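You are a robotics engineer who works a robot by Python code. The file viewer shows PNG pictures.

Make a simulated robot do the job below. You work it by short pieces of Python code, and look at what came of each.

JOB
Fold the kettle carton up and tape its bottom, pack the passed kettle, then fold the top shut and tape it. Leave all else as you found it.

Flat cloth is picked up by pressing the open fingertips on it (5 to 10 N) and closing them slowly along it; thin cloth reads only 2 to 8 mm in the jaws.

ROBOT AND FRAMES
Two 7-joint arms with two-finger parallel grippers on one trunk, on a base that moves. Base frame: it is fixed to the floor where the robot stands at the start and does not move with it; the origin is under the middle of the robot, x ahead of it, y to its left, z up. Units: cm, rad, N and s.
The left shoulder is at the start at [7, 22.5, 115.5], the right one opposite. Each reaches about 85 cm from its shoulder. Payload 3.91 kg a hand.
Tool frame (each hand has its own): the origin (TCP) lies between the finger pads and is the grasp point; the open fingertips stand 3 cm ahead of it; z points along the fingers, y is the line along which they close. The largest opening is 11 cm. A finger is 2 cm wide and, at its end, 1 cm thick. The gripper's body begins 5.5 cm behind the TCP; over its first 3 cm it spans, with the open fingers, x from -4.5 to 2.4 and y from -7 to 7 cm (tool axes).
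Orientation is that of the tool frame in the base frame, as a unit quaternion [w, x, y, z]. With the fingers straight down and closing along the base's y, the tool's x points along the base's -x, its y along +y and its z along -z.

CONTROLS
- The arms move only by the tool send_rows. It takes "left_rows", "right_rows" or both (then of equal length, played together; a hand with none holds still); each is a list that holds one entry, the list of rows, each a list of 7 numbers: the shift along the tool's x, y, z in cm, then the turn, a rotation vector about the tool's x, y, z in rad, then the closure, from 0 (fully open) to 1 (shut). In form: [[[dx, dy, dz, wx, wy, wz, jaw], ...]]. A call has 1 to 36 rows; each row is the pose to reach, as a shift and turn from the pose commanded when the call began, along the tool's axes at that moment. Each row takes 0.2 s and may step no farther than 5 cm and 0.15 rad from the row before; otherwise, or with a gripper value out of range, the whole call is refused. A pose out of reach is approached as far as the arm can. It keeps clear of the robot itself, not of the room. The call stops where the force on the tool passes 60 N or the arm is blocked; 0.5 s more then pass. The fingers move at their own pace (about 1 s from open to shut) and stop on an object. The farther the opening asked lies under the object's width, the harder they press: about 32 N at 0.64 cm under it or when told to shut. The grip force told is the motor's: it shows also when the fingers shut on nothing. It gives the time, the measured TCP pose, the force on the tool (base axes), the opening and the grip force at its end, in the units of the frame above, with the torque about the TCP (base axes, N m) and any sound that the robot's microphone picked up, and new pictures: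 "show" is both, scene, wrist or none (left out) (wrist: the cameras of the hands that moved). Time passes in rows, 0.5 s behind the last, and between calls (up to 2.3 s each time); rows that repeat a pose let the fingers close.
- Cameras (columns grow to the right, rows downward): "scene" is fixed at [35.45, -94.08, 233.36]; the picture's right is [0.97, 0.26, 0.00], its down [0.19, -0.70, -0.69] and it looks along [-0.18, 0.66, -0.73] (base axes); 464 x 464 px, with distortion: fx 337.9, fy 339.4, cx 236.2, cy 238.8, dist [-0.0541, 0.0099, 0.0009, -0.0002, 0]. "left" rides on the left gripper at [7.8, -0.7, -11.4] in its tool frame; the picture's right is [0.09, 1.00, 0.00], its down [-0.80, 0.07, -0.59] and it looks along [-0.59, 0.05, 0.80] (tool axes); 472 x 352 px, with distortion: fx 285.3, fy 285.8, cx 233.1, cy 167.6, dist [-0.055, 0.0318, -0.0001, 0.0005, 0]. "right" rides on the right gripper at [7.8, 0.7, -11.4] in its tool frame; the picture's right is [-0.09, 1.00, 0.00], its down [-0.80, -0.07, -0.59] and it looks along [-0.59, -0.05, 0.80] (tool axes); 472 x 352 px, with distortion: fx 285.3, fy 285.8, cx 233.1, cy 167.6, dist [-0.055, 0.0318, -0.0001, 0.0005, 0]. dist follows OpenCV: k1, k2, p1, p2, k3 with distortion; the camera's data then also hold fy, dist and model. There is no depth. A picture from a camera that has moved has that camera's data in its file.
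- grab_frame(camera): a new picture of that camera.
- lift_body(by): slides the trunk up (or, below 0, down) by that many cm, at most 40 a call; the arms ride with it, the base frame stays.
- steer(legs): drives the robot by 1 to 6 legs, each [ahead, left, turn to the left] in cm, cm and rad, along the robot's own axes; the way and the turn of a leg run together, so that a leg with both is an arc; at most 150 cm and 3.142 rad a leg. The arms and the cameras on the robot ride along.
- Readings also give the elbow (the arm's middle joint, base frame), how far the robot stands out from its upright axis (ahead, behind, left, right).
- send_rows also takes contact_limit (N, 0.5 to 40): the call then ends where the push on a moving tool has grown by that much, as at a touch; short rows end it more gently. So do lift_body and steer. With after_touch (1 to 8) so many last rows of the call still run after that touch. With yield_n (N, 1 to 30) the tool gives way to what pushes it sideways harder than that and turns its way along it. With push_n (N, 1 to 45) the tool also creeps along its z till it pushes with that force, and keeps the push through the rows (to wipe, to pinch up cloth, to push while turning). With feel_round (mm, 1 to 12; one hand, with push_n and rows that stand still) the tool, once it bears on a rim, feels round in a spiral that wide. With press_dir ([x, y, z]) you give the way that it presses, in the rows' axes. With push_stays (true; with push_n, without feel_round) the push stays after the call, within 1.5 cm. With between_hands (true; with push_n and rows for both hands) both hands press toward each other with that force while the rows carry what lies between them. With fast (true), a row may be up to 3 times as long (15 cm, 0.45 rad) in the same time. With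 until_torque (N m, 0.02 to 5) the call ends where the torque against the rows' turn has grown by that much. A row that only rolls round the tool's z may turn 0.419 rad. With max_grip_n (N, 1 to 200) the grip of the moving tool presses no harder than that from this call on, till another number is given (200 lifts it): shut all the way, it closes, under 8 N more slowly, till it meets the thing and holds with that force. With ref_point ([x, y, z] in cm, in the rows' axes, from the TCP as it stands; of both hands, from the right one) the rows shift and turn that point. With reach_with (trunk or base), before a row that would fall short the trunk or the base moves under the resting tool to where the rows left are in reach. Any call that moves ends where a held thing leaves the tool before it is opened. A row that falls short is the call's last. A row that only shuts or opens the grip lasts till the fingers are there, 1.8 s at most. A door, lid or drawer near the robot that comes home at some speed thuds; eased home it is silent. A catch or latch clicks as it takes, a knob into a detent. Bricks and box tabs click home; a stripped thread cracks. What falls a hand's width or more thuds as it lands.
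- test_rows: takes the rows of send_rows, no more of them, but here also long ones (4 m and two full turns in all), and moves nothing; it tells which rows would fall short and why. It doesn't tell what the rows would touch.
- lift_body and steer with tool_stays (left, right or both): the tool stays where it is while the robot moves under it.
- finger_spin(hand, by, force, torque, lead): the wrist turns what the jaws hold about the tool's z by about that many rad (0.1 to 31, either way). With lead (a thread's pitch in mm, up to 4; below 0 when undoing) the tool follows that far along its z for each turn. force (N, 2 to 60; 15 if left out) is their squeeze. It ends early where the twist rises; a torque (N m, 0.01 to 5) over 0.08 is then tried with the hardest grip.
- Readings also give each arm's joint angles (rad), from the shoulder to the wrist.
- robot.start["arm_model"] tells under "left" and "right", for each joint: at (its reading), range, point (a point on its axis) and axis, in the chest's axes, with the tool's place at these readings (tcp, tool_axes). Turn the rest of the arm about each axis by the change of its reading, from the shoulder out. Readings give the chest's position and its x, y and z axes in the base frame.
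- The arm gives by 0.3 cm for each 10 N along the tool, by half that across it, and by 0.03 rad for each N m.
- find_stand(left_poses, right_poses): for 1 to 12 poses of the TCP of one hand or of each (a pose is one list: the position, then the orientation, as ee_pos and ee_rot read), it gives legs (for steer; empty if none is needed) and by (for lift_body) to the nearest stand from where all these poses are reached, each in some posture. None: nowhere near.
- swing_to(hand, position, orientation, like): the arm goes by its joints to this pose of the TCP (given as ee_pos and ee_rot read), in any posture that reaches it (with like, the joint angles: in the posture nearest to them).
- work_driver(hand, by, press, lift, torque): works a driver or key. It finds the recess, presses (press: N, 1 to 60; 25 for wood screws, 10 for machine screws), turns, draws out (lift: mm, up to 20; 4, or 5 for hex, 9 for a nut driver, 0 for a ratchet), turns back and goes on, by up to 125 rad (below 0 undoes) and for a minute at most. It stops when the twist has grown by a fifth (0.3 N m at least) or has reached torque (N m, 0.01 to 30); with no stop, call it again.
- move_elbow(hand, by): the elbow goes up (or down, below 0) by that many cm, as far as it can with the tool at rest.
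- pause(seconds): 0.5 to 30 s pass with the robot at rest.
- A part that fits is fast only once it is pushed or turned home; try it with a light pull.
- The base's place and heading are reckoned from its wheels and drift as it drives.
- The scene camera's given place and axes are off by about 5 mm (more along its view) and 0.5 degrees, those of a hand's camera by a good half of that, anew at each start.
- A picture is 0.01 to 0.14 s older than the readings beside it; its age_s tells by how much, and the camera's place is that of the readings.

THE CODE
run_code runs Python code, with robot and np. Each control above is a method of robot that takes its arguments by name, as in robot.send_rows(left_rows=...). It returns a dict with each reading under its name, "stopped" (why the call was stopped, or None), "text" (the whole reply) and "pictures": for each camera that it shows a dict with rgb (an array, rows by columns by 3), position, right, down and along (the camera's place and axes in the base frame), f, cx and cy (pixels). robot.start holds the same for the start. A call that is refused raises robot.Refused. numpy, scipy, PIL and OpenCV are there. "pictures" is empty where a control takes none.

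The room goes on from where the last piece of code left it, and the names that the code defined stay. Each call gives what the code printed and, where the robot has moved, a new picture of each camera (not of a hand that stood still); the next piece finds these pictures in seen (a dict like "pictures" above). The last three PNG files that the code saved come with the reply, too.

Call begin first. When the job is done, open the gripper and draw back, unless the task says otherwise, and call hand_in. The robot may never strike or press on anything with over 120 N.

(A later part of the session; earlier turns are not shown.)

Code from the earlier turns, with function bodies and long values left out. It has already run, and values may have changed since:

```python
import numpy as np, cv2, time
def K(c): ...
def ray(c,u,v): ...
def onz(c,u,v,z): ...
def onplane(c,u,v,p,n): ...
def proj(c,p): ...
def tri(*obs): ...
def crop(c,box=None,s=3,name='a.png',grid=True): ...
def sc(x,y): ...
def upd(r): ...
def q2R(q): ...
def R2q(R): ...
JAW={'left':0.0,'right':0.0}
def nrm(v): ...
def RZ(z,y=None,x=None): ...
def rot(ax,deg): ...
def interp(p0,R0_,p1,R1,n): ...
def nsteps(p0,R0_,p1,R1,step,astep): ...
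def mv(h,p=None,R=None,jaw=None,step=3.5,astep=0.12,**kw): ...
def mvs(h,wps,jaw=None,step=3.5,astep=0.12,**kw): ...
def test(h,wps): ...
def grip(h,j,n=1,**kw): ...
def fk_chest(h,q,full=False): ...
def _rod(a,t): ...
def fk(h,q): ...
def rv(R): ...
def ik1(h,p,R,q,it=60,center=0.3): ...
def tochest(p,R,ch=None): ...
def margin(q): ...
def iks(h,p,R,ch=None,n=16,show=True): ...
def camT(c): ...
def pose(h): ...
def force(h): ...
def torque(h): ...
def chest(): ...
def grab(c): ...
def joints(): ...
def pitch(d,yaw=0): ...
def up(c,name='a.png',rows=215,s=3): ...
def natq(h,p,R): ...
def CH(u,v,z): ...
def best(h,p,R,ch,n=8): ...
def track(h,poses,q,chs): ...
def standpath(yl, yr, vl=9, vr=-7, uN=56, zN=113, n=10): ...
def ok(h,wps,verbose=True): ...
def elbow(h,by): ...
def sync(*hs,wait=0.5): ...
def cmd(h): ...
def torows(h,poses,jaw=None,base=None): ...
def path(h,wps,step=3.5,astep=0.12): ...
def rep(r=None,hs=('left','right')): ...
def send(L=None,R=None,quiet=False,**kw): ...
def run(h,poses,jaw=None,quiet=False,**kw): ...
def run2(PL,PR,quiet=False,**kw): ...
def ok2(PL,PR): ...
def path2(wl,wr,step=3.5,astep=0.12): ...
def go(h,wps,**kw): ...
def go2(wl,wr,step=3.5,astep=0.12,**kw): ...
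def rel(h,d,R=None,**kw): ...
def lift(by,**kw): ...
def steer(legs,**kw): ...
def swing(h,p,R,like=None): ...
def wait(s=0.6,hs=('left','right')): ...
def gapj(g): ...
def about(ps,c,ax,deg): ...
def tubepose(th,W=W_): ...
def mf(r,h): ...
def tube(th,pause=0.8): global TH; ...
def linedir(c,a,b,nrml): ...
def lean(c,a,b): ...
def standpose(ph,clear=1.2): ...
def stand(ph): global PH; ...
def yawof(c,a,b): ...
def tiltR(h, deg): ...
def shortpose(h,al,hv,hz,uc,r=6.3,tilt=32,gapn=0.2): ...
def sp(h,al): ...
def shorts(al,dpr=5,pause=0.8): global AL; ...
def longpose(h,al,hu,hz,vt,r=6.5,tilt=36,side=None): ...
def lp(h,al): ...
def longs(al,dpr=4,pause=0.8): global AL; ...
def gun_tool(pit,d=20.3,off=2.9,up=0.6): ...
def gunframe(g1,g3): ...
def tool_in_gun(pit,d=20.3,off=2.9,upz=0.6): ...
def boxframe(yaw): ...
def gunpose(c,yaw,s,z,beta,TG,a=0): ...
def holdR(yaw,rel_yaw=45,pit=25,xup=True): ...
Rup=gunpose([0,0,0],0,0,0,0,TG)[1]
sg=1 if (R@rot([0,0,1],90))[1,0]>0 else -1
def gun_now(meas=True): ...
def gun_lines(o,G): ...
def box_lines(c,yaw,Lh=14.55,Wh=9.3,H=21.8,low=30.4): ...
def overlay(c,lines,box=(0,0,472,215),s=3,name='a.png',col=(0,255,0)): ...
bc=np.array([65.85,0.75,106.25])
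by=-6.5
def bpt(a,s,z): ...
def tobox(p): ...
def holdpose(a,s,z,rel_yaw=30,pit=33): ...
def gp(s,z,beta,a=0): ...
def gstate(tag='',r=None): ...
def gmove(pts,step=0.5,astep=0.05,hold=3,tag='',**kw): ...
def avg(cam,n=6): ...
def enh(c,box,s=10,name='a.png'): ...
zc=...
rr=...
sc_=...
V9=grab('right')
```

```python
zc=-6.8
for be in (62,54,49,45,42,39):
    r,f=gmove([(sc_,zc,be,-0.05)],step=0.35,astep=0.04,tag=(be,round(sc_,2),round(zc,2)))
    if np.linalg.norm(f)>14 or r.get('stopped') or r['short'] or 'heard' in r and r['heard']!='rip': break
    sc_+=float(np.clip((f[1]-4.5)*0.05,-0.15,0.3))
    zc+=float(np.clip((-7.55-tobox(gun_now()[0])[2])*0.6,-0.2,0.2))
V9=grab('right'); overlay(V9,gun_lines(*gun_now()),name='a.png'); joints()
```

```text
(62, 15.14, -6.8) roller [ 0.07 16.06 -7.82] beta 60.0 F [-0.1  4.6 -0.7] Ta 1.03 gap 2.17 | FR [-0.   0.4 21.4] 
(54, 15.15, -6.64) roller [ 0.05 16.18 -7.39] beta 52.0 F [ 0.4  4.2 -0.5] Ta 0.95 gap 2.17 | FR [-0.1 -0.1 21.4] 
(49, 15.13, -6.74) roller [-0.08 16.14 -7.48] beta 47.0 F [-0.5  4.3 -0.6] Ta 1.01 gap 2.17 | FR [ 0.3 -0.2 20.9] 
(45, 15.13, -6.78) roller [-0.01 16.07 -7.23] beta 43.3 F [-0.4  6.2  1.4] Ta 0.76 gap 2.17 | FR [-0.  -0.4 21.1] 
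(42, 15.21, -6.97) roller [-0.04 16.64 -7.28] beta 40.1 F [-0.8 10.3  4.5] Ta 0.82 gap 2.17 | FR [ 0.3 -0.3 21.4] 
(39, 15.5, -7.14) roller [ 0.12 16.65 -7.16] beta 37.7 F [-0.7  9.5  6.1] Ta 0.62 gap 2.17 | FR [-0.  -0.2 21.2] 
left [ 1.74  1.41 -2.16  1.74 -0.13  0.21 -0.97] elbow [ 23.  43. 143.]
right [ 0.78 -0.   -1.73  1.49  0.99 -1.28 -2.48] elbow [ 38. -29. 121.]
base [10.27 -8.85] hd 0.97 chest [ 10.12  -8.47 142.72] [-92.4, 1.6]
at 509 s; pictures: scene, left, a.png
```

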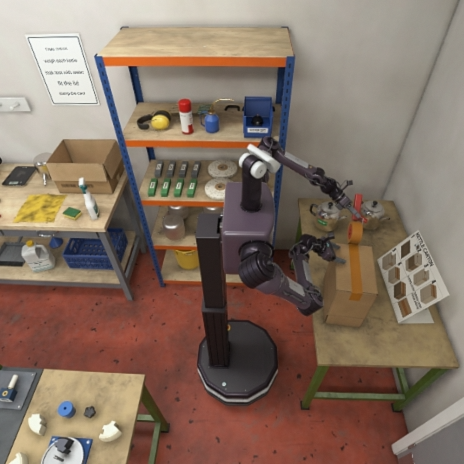

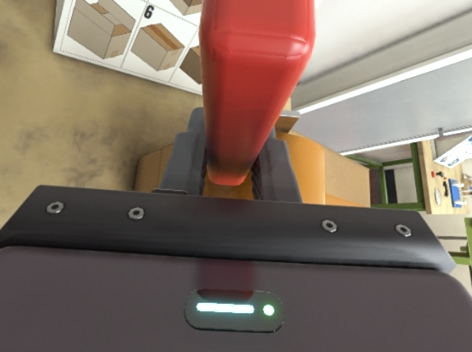

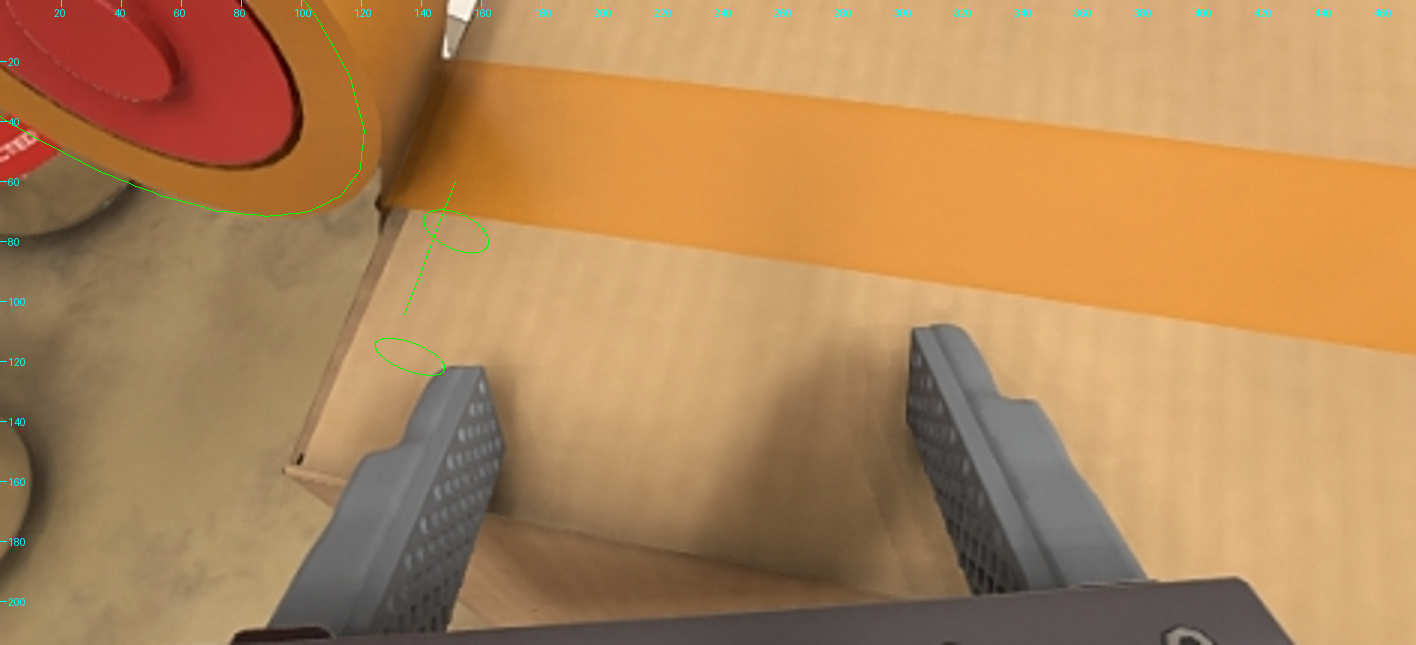

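```python
for s in (16.2,16.7,17.3,18.0):
    r,f=gmove([(s,-7.25,39,-0.05)],step=0.3,tag=s,hold=4)
    if np.linalg.norm(f)>14: break
```

```text
16.2 roller [ 0.17 16.75 -7.32] beta 38.4 F [0.2 4.  4. ] Ta 0.26 gap 2.17 | FR [ 0.   0.6 20.7] 
16.7 roller [ 0.04 16.72 -7.26] beta 39.0 F [-0.2  0.2 -0.2] Ta 0.28 gap 2.17 | FR [ 0.  -0.2 20.9] 
17.3 roller [ 0.05 17.16 -7.38] beta 39.0 F [-0.  -0.1 -0. ] Ta 0.29 gap 2.17 | FR [ 0.2 -0.3 21.3] 
18.0 roller [ 0.25 17.7  -7.24] beta 39.0 F [-0.1  0.3  0. ] Ta 0.28 gap 2.17 | FR [-0.2 -0.2 21. ]
at 515 s; pictures: scene, left
```

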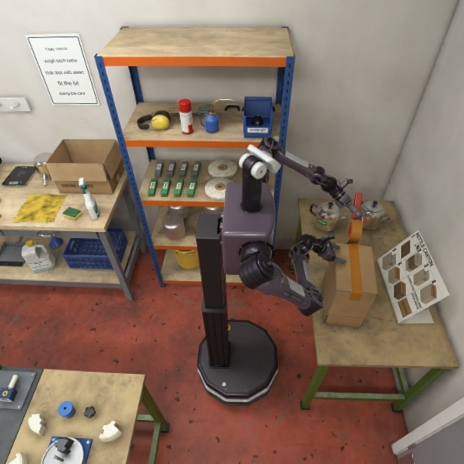

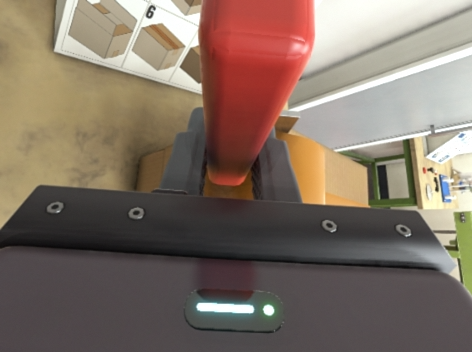

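```python
go('right',[holdpose(-6.6,5,2,15)],step=1,quiet=True)
JAW['right']=0.0
Rv=holdR(by,12,3)
go('right',[holdpose(-14,6,3,15,25),(bpt(-16,12,-5),Rv),(bpt(-15,21,-10),Rv)],step=2,quiet=True); wait(0.5); joints()
W1=grab('right'); crop(W1,(130,0,370,170),5,'a.png')
```

```text
TEST: right hand would fall short: row 3, 4, 5 (row 3: the arm would meet the robot's body; short by 6.2 cm and 0.209 rad; no clear posture reaches the last pose from here; it does with the base 0.0 cm ahead and 10.0 to the left and the trunk moved by -30.0; with reach_with the robot looks for a place from which the rows are in reach)
Traceback (most recent call last):
  File "code92", line 5, in <module>
    go('right',[holdpose(-14,6,3,15,25),(bpt(-16,12,-5),Rv),(bpt(-15,21,-10),Rv)],step=2,quiet=True); wait(0.5); joints()
    ~~^^^^^^^^^^^^^^^^^^^^^^^^^^^^^^^^^^^^^^^^^^^^^^^^^^^^^^^^^^^^^^^^^^^^^^^^^^^^^^^^^^^^^^^^^^^^^^
  File "code27", line 73, in go
    if not ok(h,wps): raise RuntimeError('not in reach')
                      ^^^^^^^^^^^^^^^^^^^^^^^^^^^^^^^^^^
RuntimeError: not in reach
at 517 s; pictures: scene, right
```

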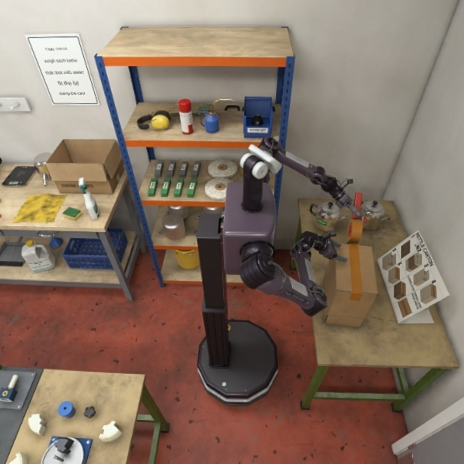

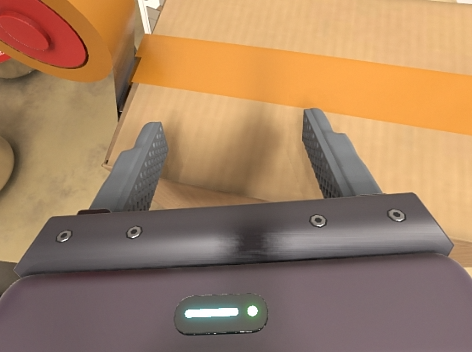

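```python
JAW['right']=gapj(8)
for cand in [(-12,19,1.5,22,36),(-11,18,2,25,40),(-10,16.5,2,22,38),(-9,14,2,20,36)]:
    w=[holdpose(-9,8,2.5,18,35),holdpose(*cand)]
    if ok('right',w):
        go('right',w,step=1.5,quiet=True); print(cand); break
wait(0.5); joints()
W1=grab('right'); print(tobox(W1['position'])); crop(W1,(150,0,400,170),5,'a.png')
```

```text
TEST: right hand would fall short: row 3 (row 3: the arm would meet the robot's body; short by 1.6 cm and 0.017 rad; no clear posture reaches the last pose from here; it does with the base 7.1 cm ahead and 7.1 to the left; it does with the tool turned by [0.14, 0.07, 0.209] rad about the base axes; with reach_with the robot looks for a place from which the rows are in reach)
(-11, 18, 2, 25, 40)
L p [ 68.6   28.23 116.73] z [ 0.71 -0.49 -0.5 ] x [0.69 0.4  0.6 ] F [ 0.   0.  -3.5] T [0.27 0.03 0.  ] gap 2.17 g 32.1
R p [ 55.6   19.78 110.84] z [ 0.72  0.24 -0.65] x [0.61 0.21 0.76] F [ 0.1 -0.4  0.5] T [ 0.   -0.03 -0.02] gap 7.96 g 0.0
  extra {'left_mean force': [-0.03, -0.15, -4.23], 'right_mean force': [-0.21, 0.09, 0.22]}
left [ 1.72  1.41 -2.15  1.67 -0.12  0.3  -0.97] elbow [ 23.  43. 143.]
right [ 0.91 -0.27 -1.53  1.26 -0.21 -1.3  -1.59] elbow [ 40. -21. 125.]
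base [10.27 -8.85] hd 0.97 chest [ 10.64  -8.43 142.85] [-92.4, 1.6]
[-15.47  15.41  17.86]
at 522 s; pictures: scene, right, a.png
```

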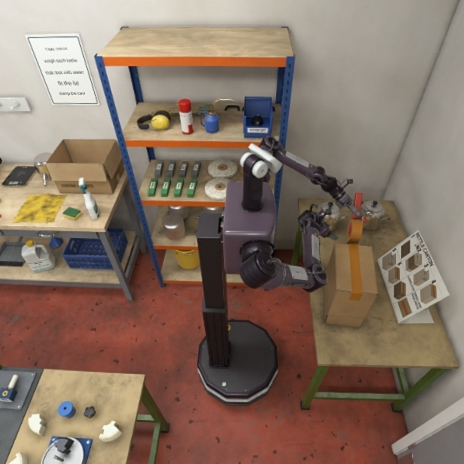

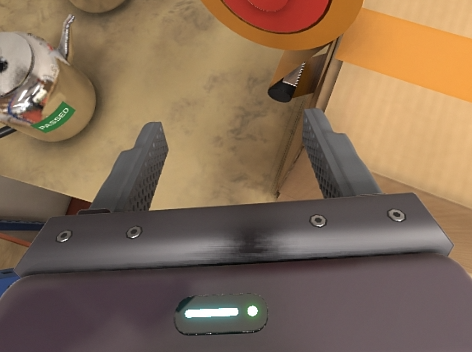

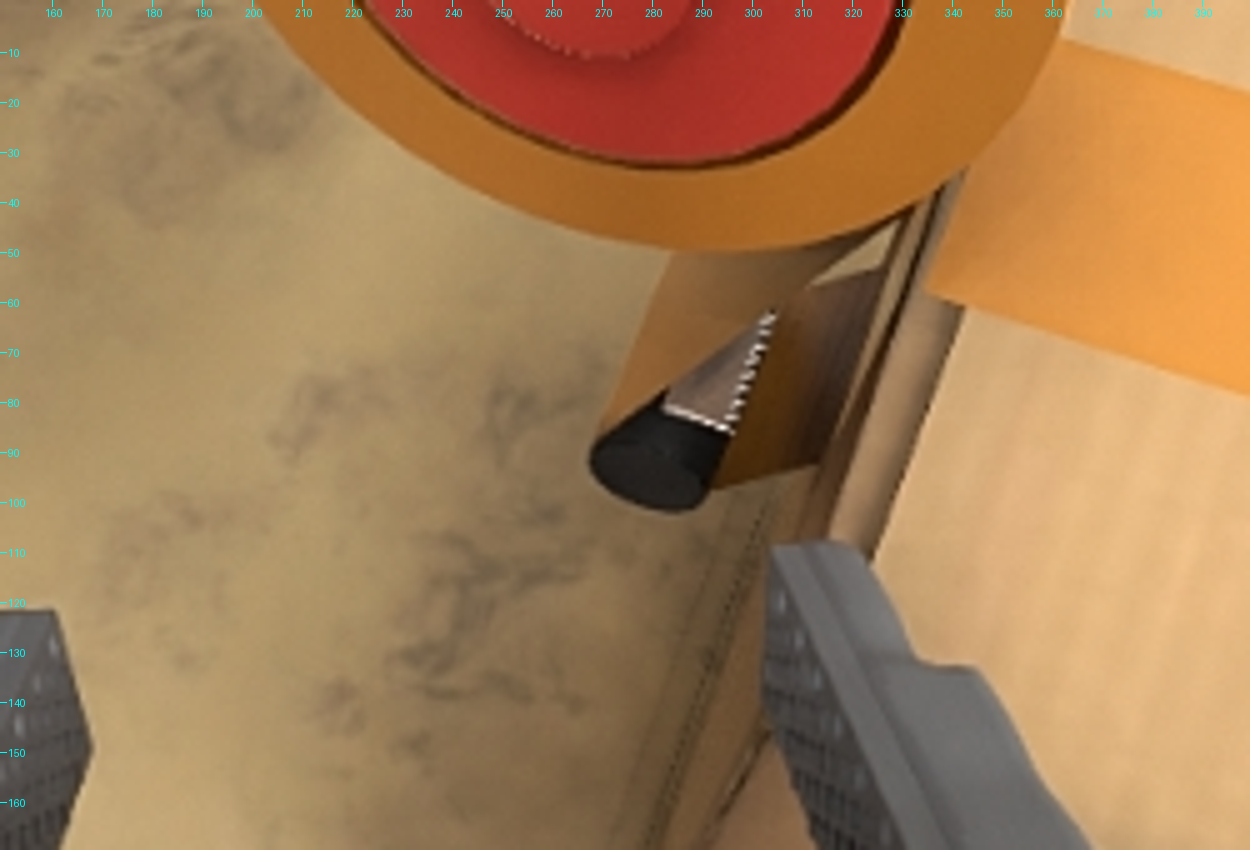

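```python
Bm=boxframe(by)
f=lambda c,u,v,a: tobox(onplane(c,u,v,bpt(a,0,0),Bm[:,0]))
print('anchor near',f(W1,313,92,-2.4),'far',f(W1,325,53,2.4),'roller',f(W1,278.5,94.5,-2.55),'blade',f(W1,296.3,86,-2.5),'span start',f(W1,290,97.5,-2.4),'edge',f(W1,334,58,-2.4))
gstate()
```

```text
anchor near [-2.4  14.78 -4.95] far [ 2.4  14.93 -5.97] roller [-2.55 17.68 -7.06] blade [-2.5  16.3  -4.69] span start [-2.4  16.57 -7.2 ] edge [-2.4  14.36  0.2 ]
 roller [ 0.13 17.77 -7.34] beta 39.1 F [0.  0.  0.5] Ta 0.27 gap 2.17 | FR [ 0.2 -0.4  0.5]
at 522 s; pictures: none, as the robot has not moved
```

```python
go('right',[holdpose(-8,10,2.5,20,35),holdpose(-6.6,6.5,1.2,15)],step=1.5,quiet=True)
r=run('right',path('right',[holdpose(-6.6,6.5,-0.8,15)],step=0.3),contact_limit=22); gstate('held',upd(robot.pause(seconds=0.6)))
gmove([(16.8,-6.2,48,-0.05)],step=0.3,tag='near')
sc_=15.5; zc=-5.5
for be in (48,44,41,38,35,32):
    r,f=gmove([(sc_,zc,be,-0.05)],step=0.3,astep=0.04,tag=(be,round(sc_,2),round(zc,2)))
    if np.linalg.norm(f)>14 or r.get('stopped') or r['short'] or 'heard' in r and r['heard']!='rip': break
    sc_+=float(np.clip((f[1]-5)*0.1,-0.15,0.3))
```

```text
R p [ 58.05   7.94 108.77] z [ 0.84  0.12 -0.53] x [0.53 0.08 0.85] F [-0.3  0.8 22.1] T [-0.06 -0.43 -0.01] gap 7.96 g 0.1
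held roller [-0.01 17.68 -7.25] beta 39.0 F [-0.2 -0.3  0. ] Ta 0.26 gap 2.17 | FR [-0.2 -0.3 21.9] 
near roller [ 0.06 16.56 -5.98] beta 48.0 F [-0.1 -0.4 -0.1] Ta 0.31 gap 2.17 | FR [ 0.2  0.2 21.1] 
(48, 15.5, -5.5) roller [ 0.12 15.85 -5.77] beta 46.9 F [-0.1  3.7 -0.2] Ta 0.86 gap 2.17 | FR [ 0.3 -0.8 21.6] 
(44, 15.37, -5.5) roller [ 0.17 15.93 -5.8 ] beta 42.8 F [-0.1  4.2 -0.4] Ta 0.99 gap 2.17 | FR [ 0.1  0.4 21.6] 
(41, 15.29, -5.5) roller [ 0.14 16.13 -5.8 ] beta 39.4 F [-0.1  5.8 -0.1] Ta 1.16 gap 2.17 | FR [-0.2 -0.5 21.6] {'heard': 'snap'}
at 534 s; pictures: scene, right, left
```

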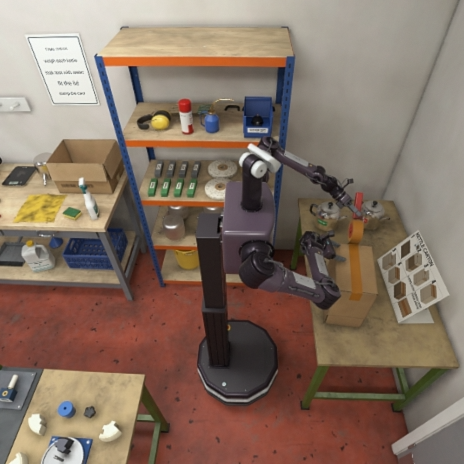

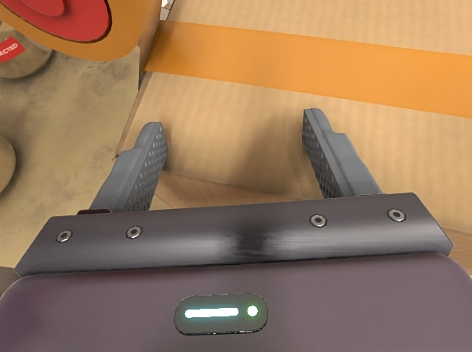

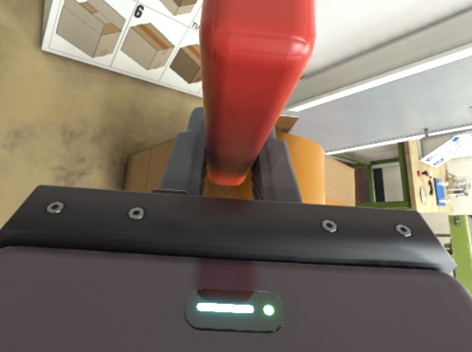

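```python
gmove([(17.5,-5.5,41,-0.05)],step=0.4,tag='off')
gmove([(23,-5.5,41,-0.05)],step=0.8,tag='off')
go('right',[holdpose(-6.6,6.5,2,15)],step=1,quiet=True)
go('right',[holdpose(-9,10,2.5,18,35),holdpose(-11,18,2,25,40)],step=1.5,quiet=True); wait(0.5)
W2=grab('right'); crop(W2,(150,0,400,170),5,'a.png'); W3=grab('left'); crop(W3,(100,60,400,215),4,'b.png')
```

```text
off roller [-0.09 17.38 -5.49] beta 41.1 F [ 0.2 -0.   0.2] Ta 0.28 gap 2.17 | FR [ 0.1 -0.5 21.2] 
off roller [-0.02 22.74 -5.58] beta 41.1 F [ 0.  -0.2 -0.2] Ta 0.28 gap 2.17 | FR [ 0.2 -0.  21.5] 
L p [ 69.19  33.98 118.1 ] z [ 0.72 -0.5  -0.48] x [0.69 0.42 0.58] F [-0.2  0.3 -4.2] T [ 0.3   0.02 -0.01] gap 2.17 g 31.9
R p [ 55.41  19.81 110.59] z [ 0.73  0.24 -0.64] x [0.61 0.2  0.77] F [ 0.3 -0.3 -1.2] T [-0.03 -0.    0.  ] gap 7.96 g 0.1
  extra {'left_mean force': [-0.18, 0.23, -3.59], 'right_mean force': [0.05, -0.06, 0.42]}
at 541 s; pictures: scene, right, left, a.png, b.png
```

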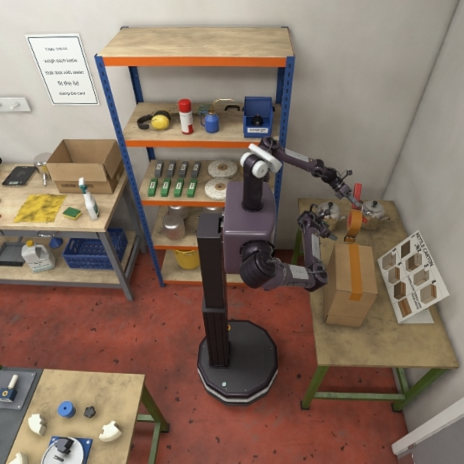

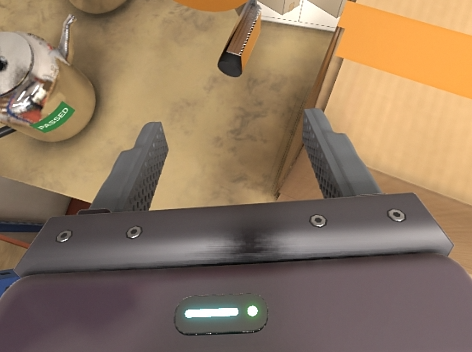

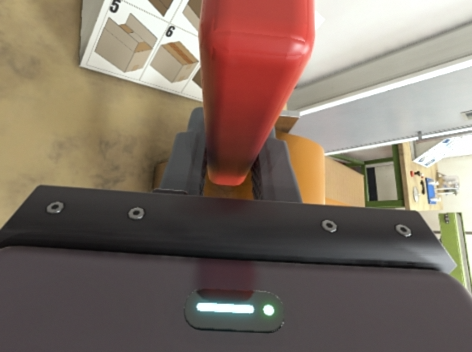

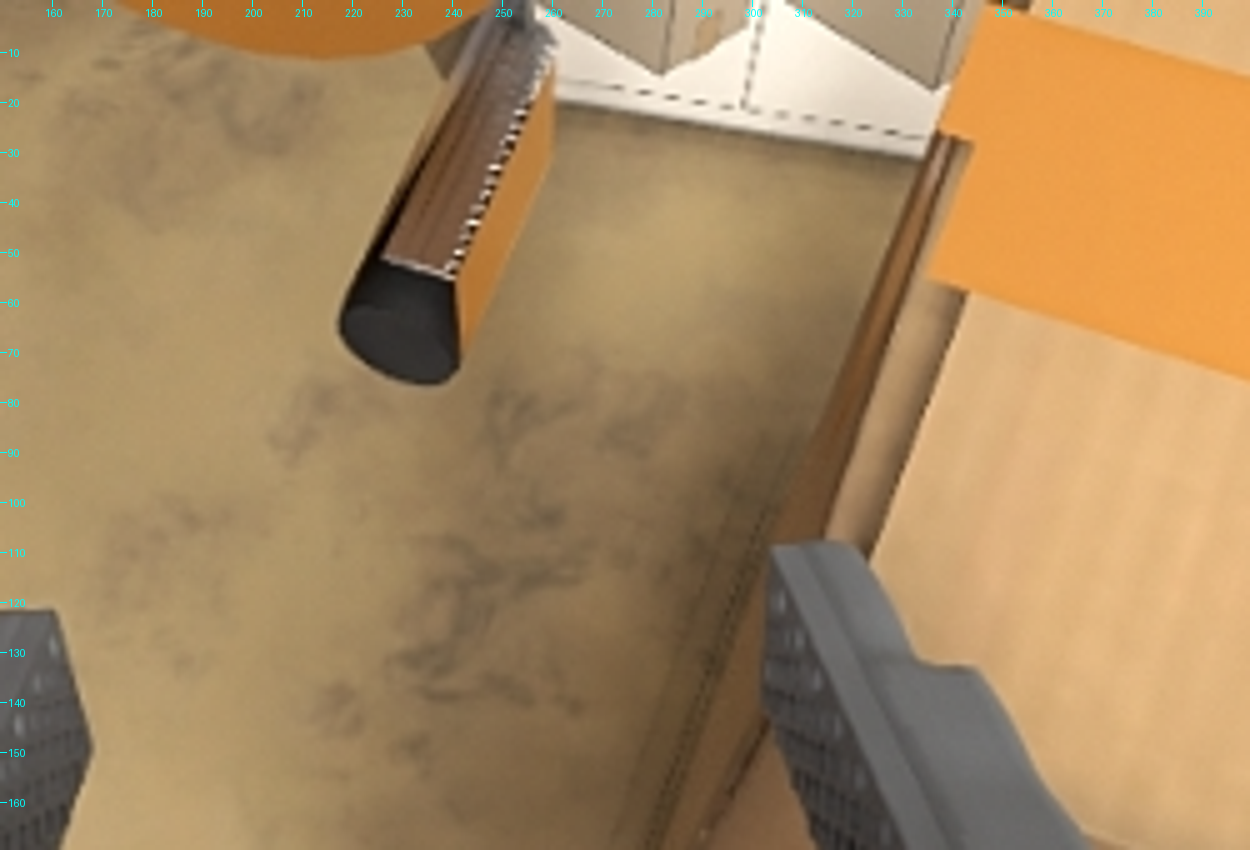

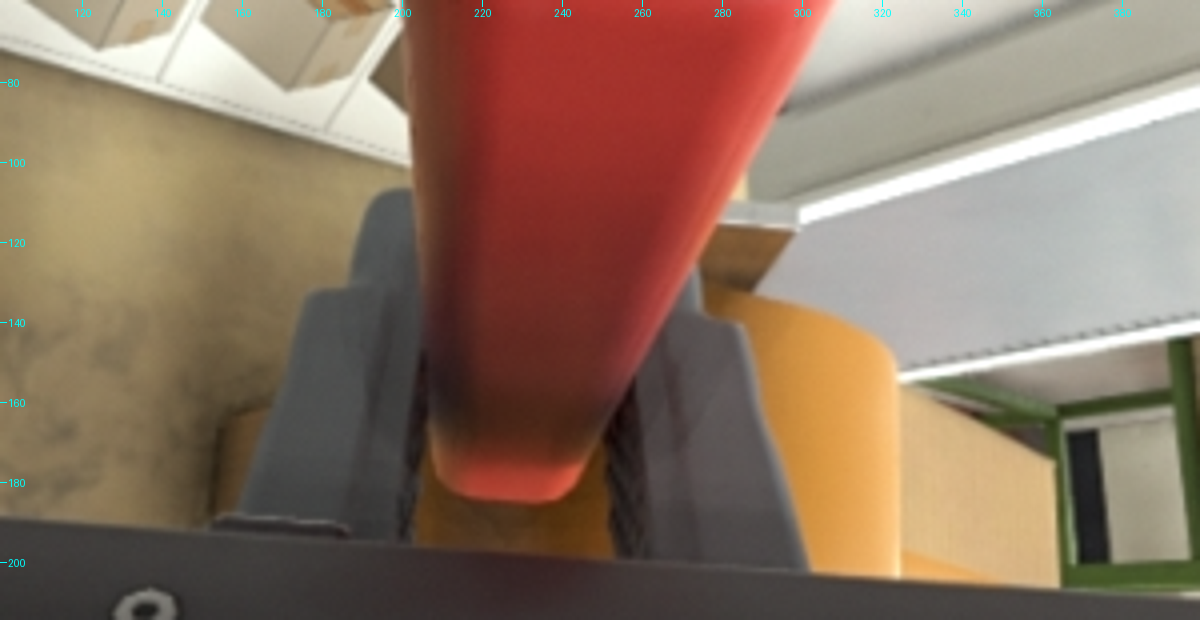

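```python
go('right',[holdpose(-12,6,5,25,35),([48,-20,114],holdR(0,30,15))],step=2.5,quiet=True)
go('left',[([66,35,129],Rup)],step=2.5,quiet=True); joints()
Rflat=pitch(45,0)
p,R=cmd('left')
go('left',[([65,35,126],Rflat@rot([0,0,1],sg*140)),([64,34,122],Rflat@rot([0,0,1],sg*90))],quiet=True); joints()
go('left',[([64,33,114],Rflat@rot([0,0,1],sg*45)),([64,33,104],pitch(40,0))],quiet=True); joints()
```

```text
TEST: right hand would fall short: row 5 (row 5: the arm would meet the robot's body; short by 5.2 cm and 0.087 rad; another posture of the arm reaches the last pose; with reach_with the robot looks for a place from which the rows are in reach)
Traceback (most recent call last):
  File "code97", line 2, in <module>
    go('right',[holdpose(-12,6,5,25,35),([48,-20,114],holdR(0,30,15))],step=2.5,quiet=True)
    ~~^^^^^^^^^^^^^^^^^^^^^^^^^^^^^^^^^^^^^^^^^^^^^^^^^^^^^^^^^^^^^^^^^^^^^^^^^^^^^^^^^^^^^
  File "code27", line 73, in go
    if not ok(h,wps): raise RuntimeError('not in reach')
                      ^^^^^^^^^^^^^^^^^^^^^^^^^^^^^^^^^^
RuntimeError: not in reach
at 541 s; pictures: scene
```

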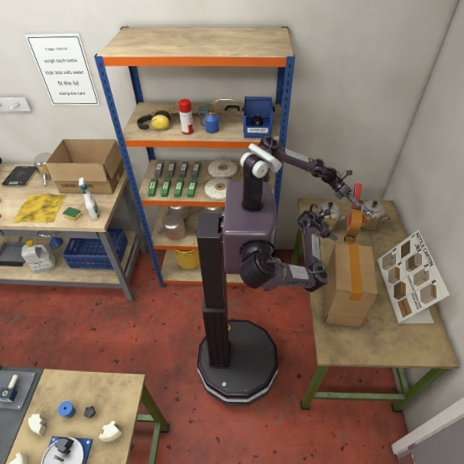

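```python
go('right',[holdpose(-8,6,5,25,35),([60,-22,114],holdR(0,50,30))],step=2.5,quiet=True); elbow('right',10); sync('right')
go('left',[([66,35,129],Rup)],step=2.5,quiet=True); joints()
Rflat=pitch(45,0)
go('left',[([65,35,126],Rflat@rot([0,0,1],sg*140)),([64,34,122],Rflat@rot([0,0,1],sg*90))],quiet=True); joints()
go('left',[([64,33,114],Rflat@rot([0,0,1],sg*45)),([64,33,104],pitch(40,0))],quiet=True); joints()
```

```text
right [ 1.84  1.09 -2.53  2.07  0.19 -0.09 -1.76] elbow [ 32. -57. 146.]
left [ 1.86  1.58 -1.75  1.92 -0.82 -0.23 -1.33] elbow [ 18.  44. 143.]
right [ 1.84  1.09 -2.52  2.07  0.19 -0.09 -1.76] elbow [ 32. -57. 145.]
base [10.27 -8.85] hd 0.97 chest [ 10.62  -8.69 143.16] [-92.7, 1.3]
left [ 1.69  1.58 -1.76  1.95 -0.74 -0.27  0.23] elbow [ 18.  44. 143.]
right [ 1.84  1.09 -2.52  2.07  0.19 -0.09 -1.76] elbow [ 32. -57. 145.]
base [10.27 -8.85] hd 0.97 chest [ 10.64  -8.73 143.16] [-92.7, 1.3]
left [ 1.37  1.34 -1.98  1.7  -0.28 -0.3   1.75] elbow [ 25.  42. 141.]
right [ 1.84  1.09 -2.53  2.07  0.19 -0.09 -1.76] elbow [ 32. -57. 145.]
base [10.27 -8.85] hd 0.97 chest [ 10.64  -8.74 143.15] [-92.7, 1.3]
at 557 s; pictures: scene, right, left
```

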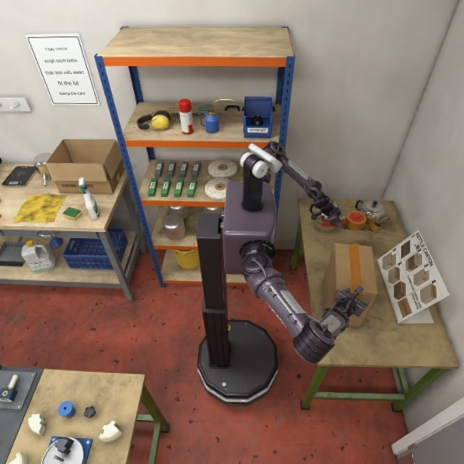

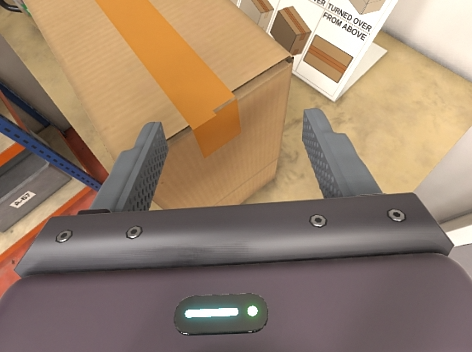

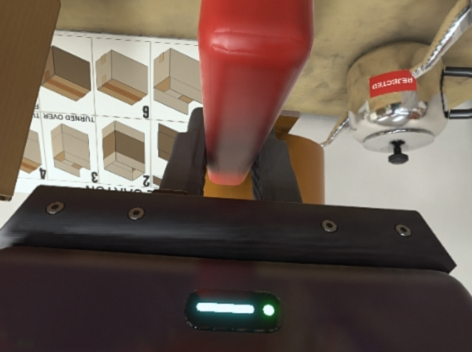

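```python
rel('right',[-2,-8,6],quiet=True)
lift(-12)
go('left',[([65,32,84],pitch(40,0))],step=2,quiet=True); wait(0.5,['left']); joints()
r=mv('left',[65,32,79.0],None,step=0.3,contact_limit=3.5); wait(0.6,['left'])
```

```text
L p [64.18 32.95 92.09] z [ 0.64 -0.   -0.77] x [-0.77 -0.   -0.64] F [-0.2  0.  -3.8] T [-0.09  0.33  0.01] gap 2.17 g 32.0
R p [ 57.87 -29.62 107.86] z [ 0.56  0.66 -0.5 ] x [0.32 0.38 0.87] F [0.6 0.1 0.7] T [-0.   -0.01  0.02] gap 7.96 g 0.1
L p [65.19 32.1  84.05] z [ 0.64  0.   -0.77] x [-0.77  0.   -0.64] F [-0.6 -0.6 -2.9] T [-0.08  0.38  0.02] gap 2.17 g 32.3
  extra {'left_mean force': [-0.04, -0.15, -4.4], 'right_mean force': [0.12, 0.37, -0.01]}
left [ 1.19  1.14 -2.01  1.48 -0.09 -0.28  1.77] elbow [ 29.  40. 125.]
right [ 2.06  1.57 -2.44  2.18 -0.26  0.14 -1.9 ] elbow [ 19. -61. 130.]
base [10.27 -8.85] hd 0.97 chest [ 10.48  -8.94 131.12] [-80.6, 13.4]
STOPPED: stopped in row 17 (left hand): the force on the tool changed by as much as was asked; the commanded pose now lies on the row's line, as far along as the tool got
L p [65.11 31.83 79.71] z [ 0.64  0.   -0.77] x [-0.77  0.   -0.64] F [ 0.2 -1.  -2.2] T [-0.12  0.33  0.  ] gap 2.17 g 31.7
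L p [65.07 32.04 79.67] z [ 0.64  0.   -0.77] x [-0.77  0.   -0.64] F [ 0.5 -0.1 -2.6] T [-0.13  0.29  0.03] gap 2.17 g 32.1
  extra {'left_mean force': [0.15, -0.31, -2.64], 'right_mean force': [0.01, -0.14, 0.12]}
at 569 s; pictures: scene, right, left
```

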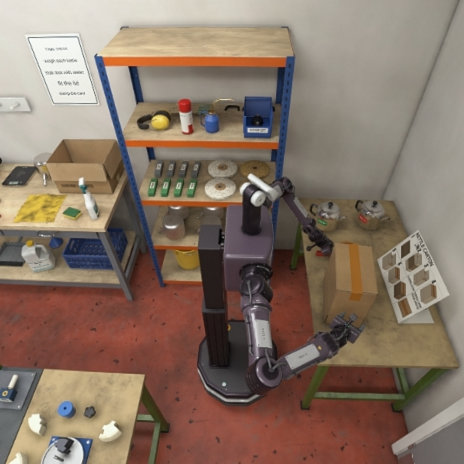

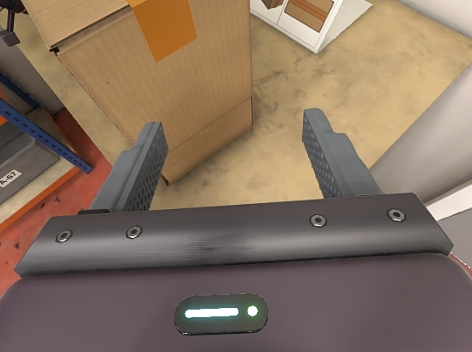

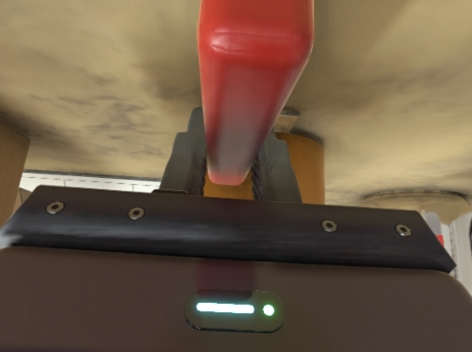

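```python
rel('left',[0,0,-0.12],quiet=True); wait(0.5,['left'])
GUNPARK=pose('left')
grip('left',gapj(5),4,quiet=True)
p,R=cmd('left'); go('left',[(p-5*R[:,2]+[0,0,1],R)],step=1.5,quiet=True)
GP1=grab('left')
JAW['left']=0.0
go('left',[([63,31,97],pitch(40,-30)),([63,29,104],tiltR('left',35))],quiet=True); wait(0.5,['left']); joints()
W4=grab('left'); overlay(W4,box_lines(bc,by),name='a.png'); crop(GP1,(120,0,360,215),3,'b.png')
```

```text
L p [65.06 32.05 79.67] z [ 0.64  0.   -0.76] x [-0.76 -0.   -0.64] F [-0.2  0.7 -0.2] T [-0.12  0.23  0.01] gap 2.17 g 32.4
  extra {'left_mean force': [0.37, 0.01, -0.58], 'right_mean force': [-0.21, 0.08, 0.21]}
L p [ 62.72  28.72 103.76] z [ 0.   -0.57 -0.82] x [ 0.    0.82 -0.57] F [-0.5  0.1  0.1] T [ 0.01  0.01 -0.02] gap 10.99 g 0.0
  extra {'left_mean force': [0.03, 0.05, 0.05], 'right_mean force': [-0.07, 0.4, -0.21]}
left [ 1.82  1.02 -2.15  1.19 -1.13  0.85  0.24] elbow [ 34.  39. 135.]
right [ 2.06  1.57 -2.44  2.18 -0.25  0.13 -1.9 ] elbow [ 20. -62. 130.]
base [10.27 -8.85] hd 0.97 chest [ 10.49  -8.93 131.1 ] [-80.7, 13.3]
at 577 s; pictures: scene, left, a.png, b.png
```

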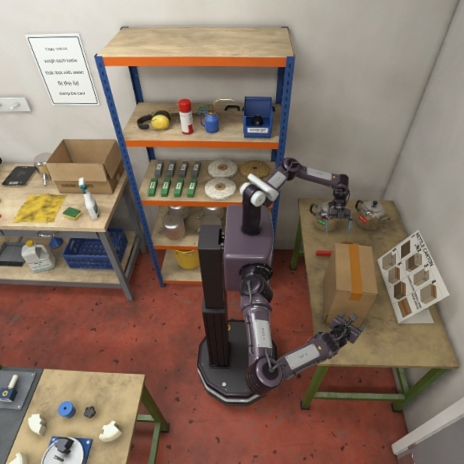

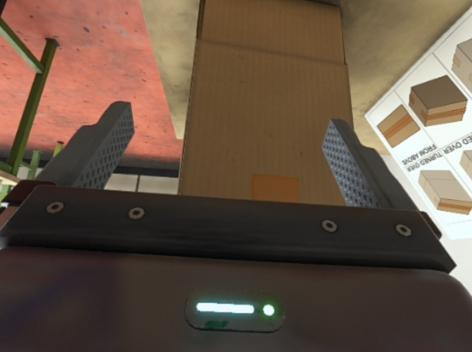

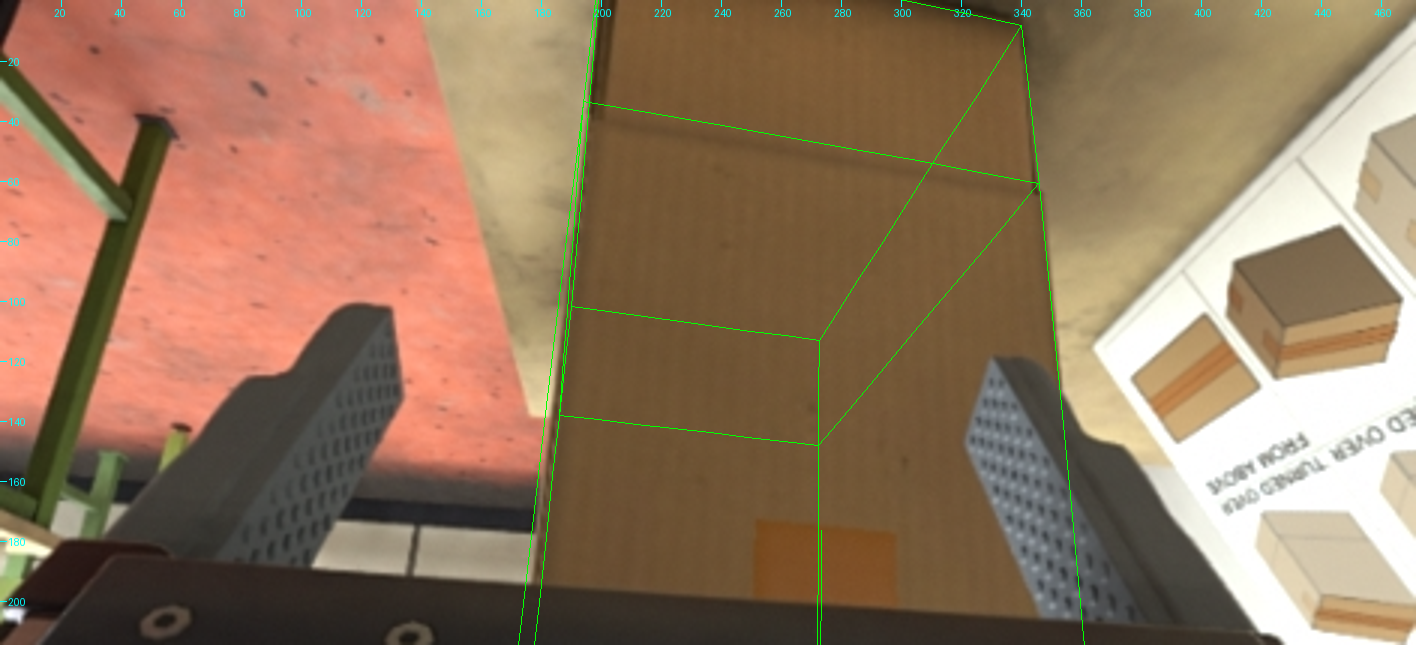

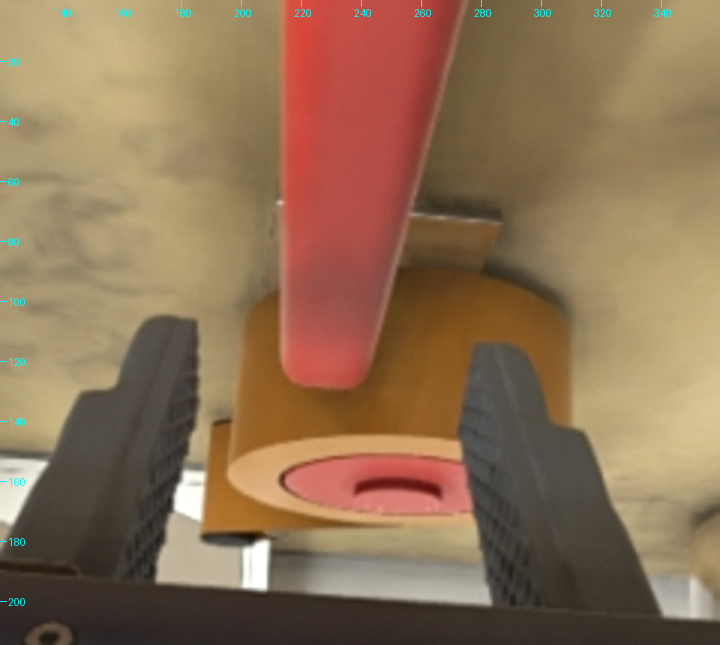

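```python
go('left',[([65,27,113],tiltR('left',35))],quiet=True); wait(0.5,['left'])
W5=grab('left'); W6=grab('right'); crop(W5,(130,20,400,215),4,'a.png'); crop(W6,(30,0,300,195),4,'b.png')
g=lambda c,u,v,s: tobox(onplane(c,u,v,bpt(0,s,0),Bm[:,1]))
print('left leg end',g(W4,251,172.5,14.7),g(W4,298,177,14.7))
print('right leg end',g(W6,157,62,-14.6),g(W6,197,37,-14.6))
```

```text
L p [ 64.9   26.99 113.09] z [ 0.   -0.57 -0.82] x [ 0.    0.82 -0.57] F [ 0.2  0.8 -0.4] T [-0.02 -0.03 -0.02] gap 10.99 g 0.1
  extra {'left_mean force': [-0.19, -0.09, 0.15], 'right_mean force': [-0.25, 0.07, 0.05]}
left leg end [-2.3  14.7  -6.11] [ 2.53 14.7  -6.15]
right leg end [ -2.39 -14.6   -6.62] [  2.36 -14.6   -6.45]
at 579 s; pictures: scene, left, a.png, b.png
```

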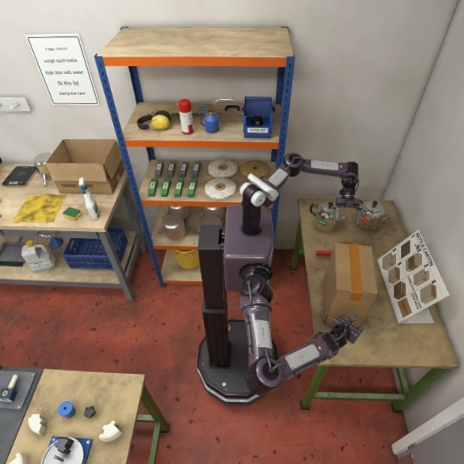

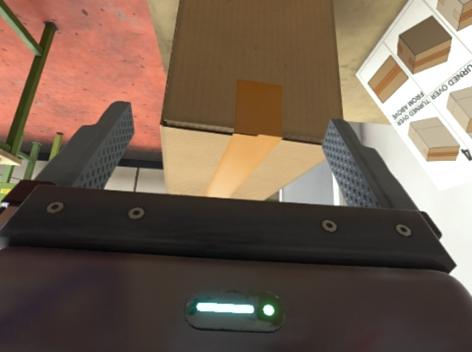

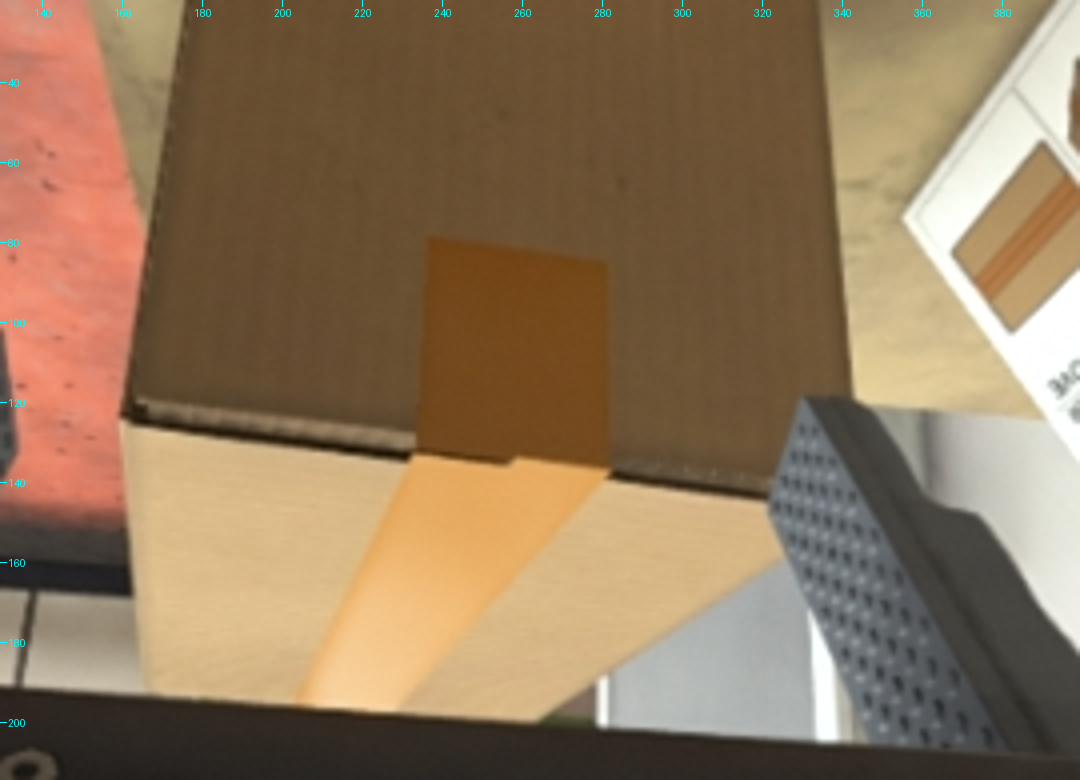

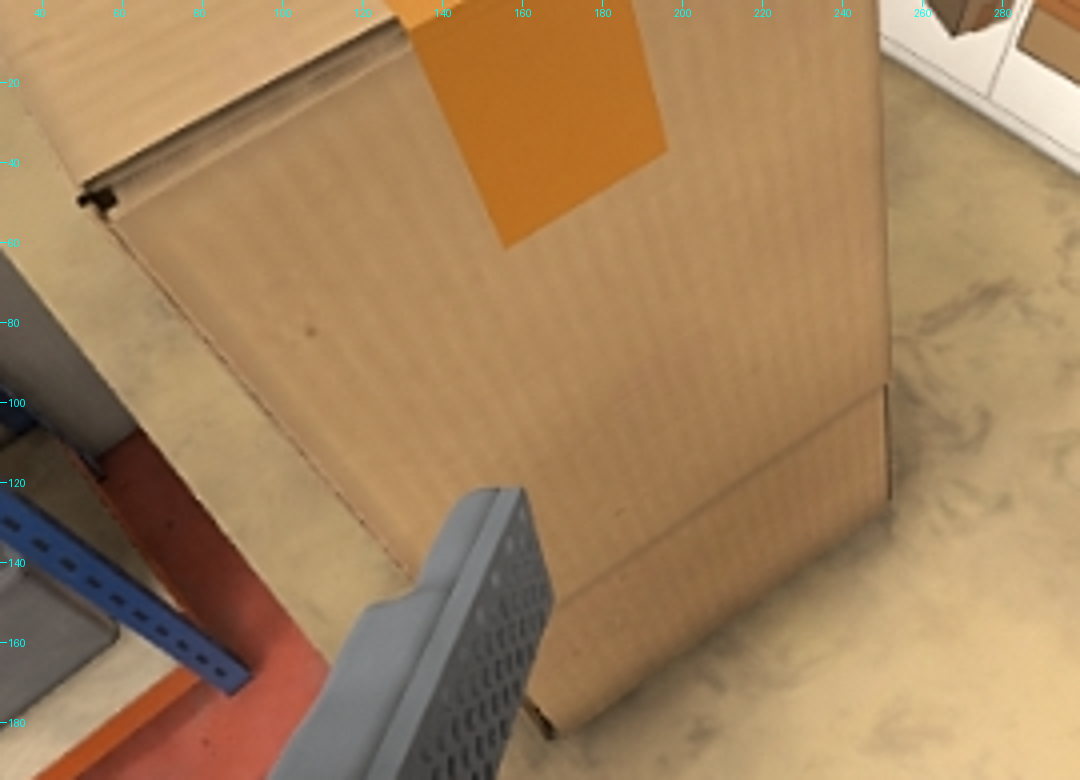

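```python
def flippose(h,ph,c,yaw,half,g0=35):
    B=boxframe(yaw); s=1 if h=='left' else -1; g=np.radians(g0+ph)
    R=RZ(-s*B[:,1],x=B@[-np.cos(g),0,np.sin(g)])
    return np.array(c,float)+s*(half+3)*B[:,1],R
for chz in (120,126,131,138):
    print(chz)
    for h in('left','right'):
        o=iks(h,*flippose(h,0,[65.9,.75,91.1],by,14.6),ch=CH(10.5,-8.9,chz),n=12,show=False)
        for m,q,el in o[:2]:
            ms,els,qs=track(h,[flippose(h,t,[65.9,.75,91.1+(5 if 0<t<180 else 0)],by,14.6) for t in range(0,181,30)],q,CH(10.5,-8.9,chz))
            print('  ',h,q,el.round(0),ms,qs[-1])
```

```text
120
   left [ 1.    0.6  -1.49  0.42  0.41  1.87 -2.66] [ 39.  29. 106.] [0.13 0.27 0.29 0.29 0.28 0.25 0.16] [ 1.15  0.61 -1.75  0.45 -0.33  1.85 -0.24]
   right [ 0.57  0.61 -0.65  1.26 -1.    0.74  2.51] [ 32. -48. 100.] [  0.48  -0.7  -16.4  -37.2  -59.   -53.8  -45.5 ] [ 0.94 -0.4   1.44  1.62  0.18 -2.01  3.  ]
   right [ 1.21  0.78 -2.01  1.34  0.6   0.87 -2.7 ] [ 38. -51. 111.] [0.34 0.64 0.8  0.96 0.99 1.   1.09] [ 0.82  0.82 -1.26  1.38 -0.25  0.92 -0.13]
126
   right [ 0.63  0.56 -0.81  1.03 -0.98  0.86  2.36] [ 34. -46. 106.] [  0.5    0.09  -8.1  -29.   -45.1  -38.1  -49.8 ] [ 0.8   0.13  1.48  0.03 -1.47 -1.47  3.  ]
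   right [ 1.07  0.64 -2.03  1.1   0.79  0.92 -2.61] [ 39. -48. 113.] [0.4  0.61 0.77 0.92 1.07 1.07 1.01] [ 0.77  0.71 -1.29  1.19 -0.28  1.   -0.26]
131
   right [ 0.71  0.47 -1.    0.78 -0.95  1.02  2.26] [ 36. -44. 111.] [  0.53   0.24  -1.5  -20.7  -26.5  -38.9  -50.  ] [ 0.81  0.24  1.38  0.03 -1.24 -1.47  3.  ]
   right [ 0.9   0.48 -1.98  0.78  0.95  1.02 -2.49] [ 38. -44. 113.] [0.49 0.58 0.74 0.88 1.   1.   0.91] [ 0.75  0.59 -1.33  0.98 -0.28  1.1  -0.33]
138
   right [ 0.77  0.28 -1.4   0.39 -0.46  1.36  2.55] [ 38. -38. 117.] [  0.35   0.31   0.   -12.7  -28.1  -43.6  -72.1 ] [ 0.84  0.14 -1.43  0.12 -0.8   1.47  3.  ]
   right [ 0.7   0.24 -1.58  0.33  0.52  1.38 -2.88] [ 36. -37. 115.] [0.12 0.75 0.81 0.85 0.85 0.83 0.41] [ 0.76  0.31 -1.41  0.45 -0.35  1.34 -0.5 ]
at 579 s; pictures: none, as the robot has not moved
```

```python
rel('left',[-8,2,4],quiet=True)
steer([[9,0,0]]); lift(-8); joints()
JAW['left']=JAW['right']=gapj(7)
cF=np.array([65.9,.75,91.1])
a=flippose('left',0,cF+[0,0,6],by,21); b=flippose('right',0,cF+[0,0,6],by,21)
for h,x in(('left',a),('right',b)):
    print(h,np.degrees(np.linalg.norm(rv(cmd(h)[1].T@x[1])))); iks(h,*x,n=10); ok(h,[x])
```

```text
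L p [ 65.73  28.96 117.02] z [-0.   -0.57 -0.82] x [ 0.    0.82 -0.57] F [-0.7  0.5 -0.2] T [-0.   -0.02 -0.01] gap 10.99 g 0.0
R p [ 66.65 -29.64 107.64] z [ 0.56  0.66 -0.5 ] x [0.33 0.38 0.87] F [ 0.3  0.  -0.1] T [-0.02 -0.02 -0.01] gap 7.96 g 0.1
L p [ 65.72  28.98 109.  ] z [ 0.   -0.57 -0.82] x [ 0.    0.82 -0.57] F [ 0.3 -0.2  0.3] T [-0.03 -0.01 -0.01] gap 10.99 g 0.1
R p [ 66.63 -29.66  99.73] z [ 0.56  0.66 -0.5 ] x [0.32 0.38 0.87] F [-0.1 -0.3 -0.6] T [-0.02  0.04 -0.01] gap 7.96 g 0.1
left [ 2.27  1.2  -2.22  1.45 -1.48  0.83  0.23] elbow [ 36.  41. 130.]
right [ 2.04  1.57 -2.42  2.17 -0.25  0.13 -1.9 ] elbow [ 28. -61. 122.]
base [18.64 -9.24] hd 0.69 chest [ 19.13  -8.75 123.27] [-72.8, 21.2]
left 128.9479649273103
  m 0.18 [ 1.32  0.94 -1.95  0.88 -0.65  1.83  2.54] elbow [ 44.  37. 118.]
  m 0.16 [ 0.86  0.96 -1.38  0.86  0.7   1.84 -2.39] elbow [ 40.  37. 111.]
TEST: left hand would fall short: row 2, 3, 4, 5, 6, 7, 8 (row 2: joint 3, 5 at its end (1 is at the shoulder); short by 0.2 cm and 0.052 rad; another posture of the arm reaches the last pose; with reach_with the robot looks for a place from which the rows are in reach)
right 76.64088706773155
  m 0.39 [ 0.13  0.88 -0.32  1.7  -0.96  0.79  2.61] elbow [ 31. -54. 104.]
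  m 0.07 [ 1.26  1.19 -2.04  1.76  0.41  0.91 -2.93] elbow [ 38. -59. 118.]
at 584 s; pictures: scene, right, left
```

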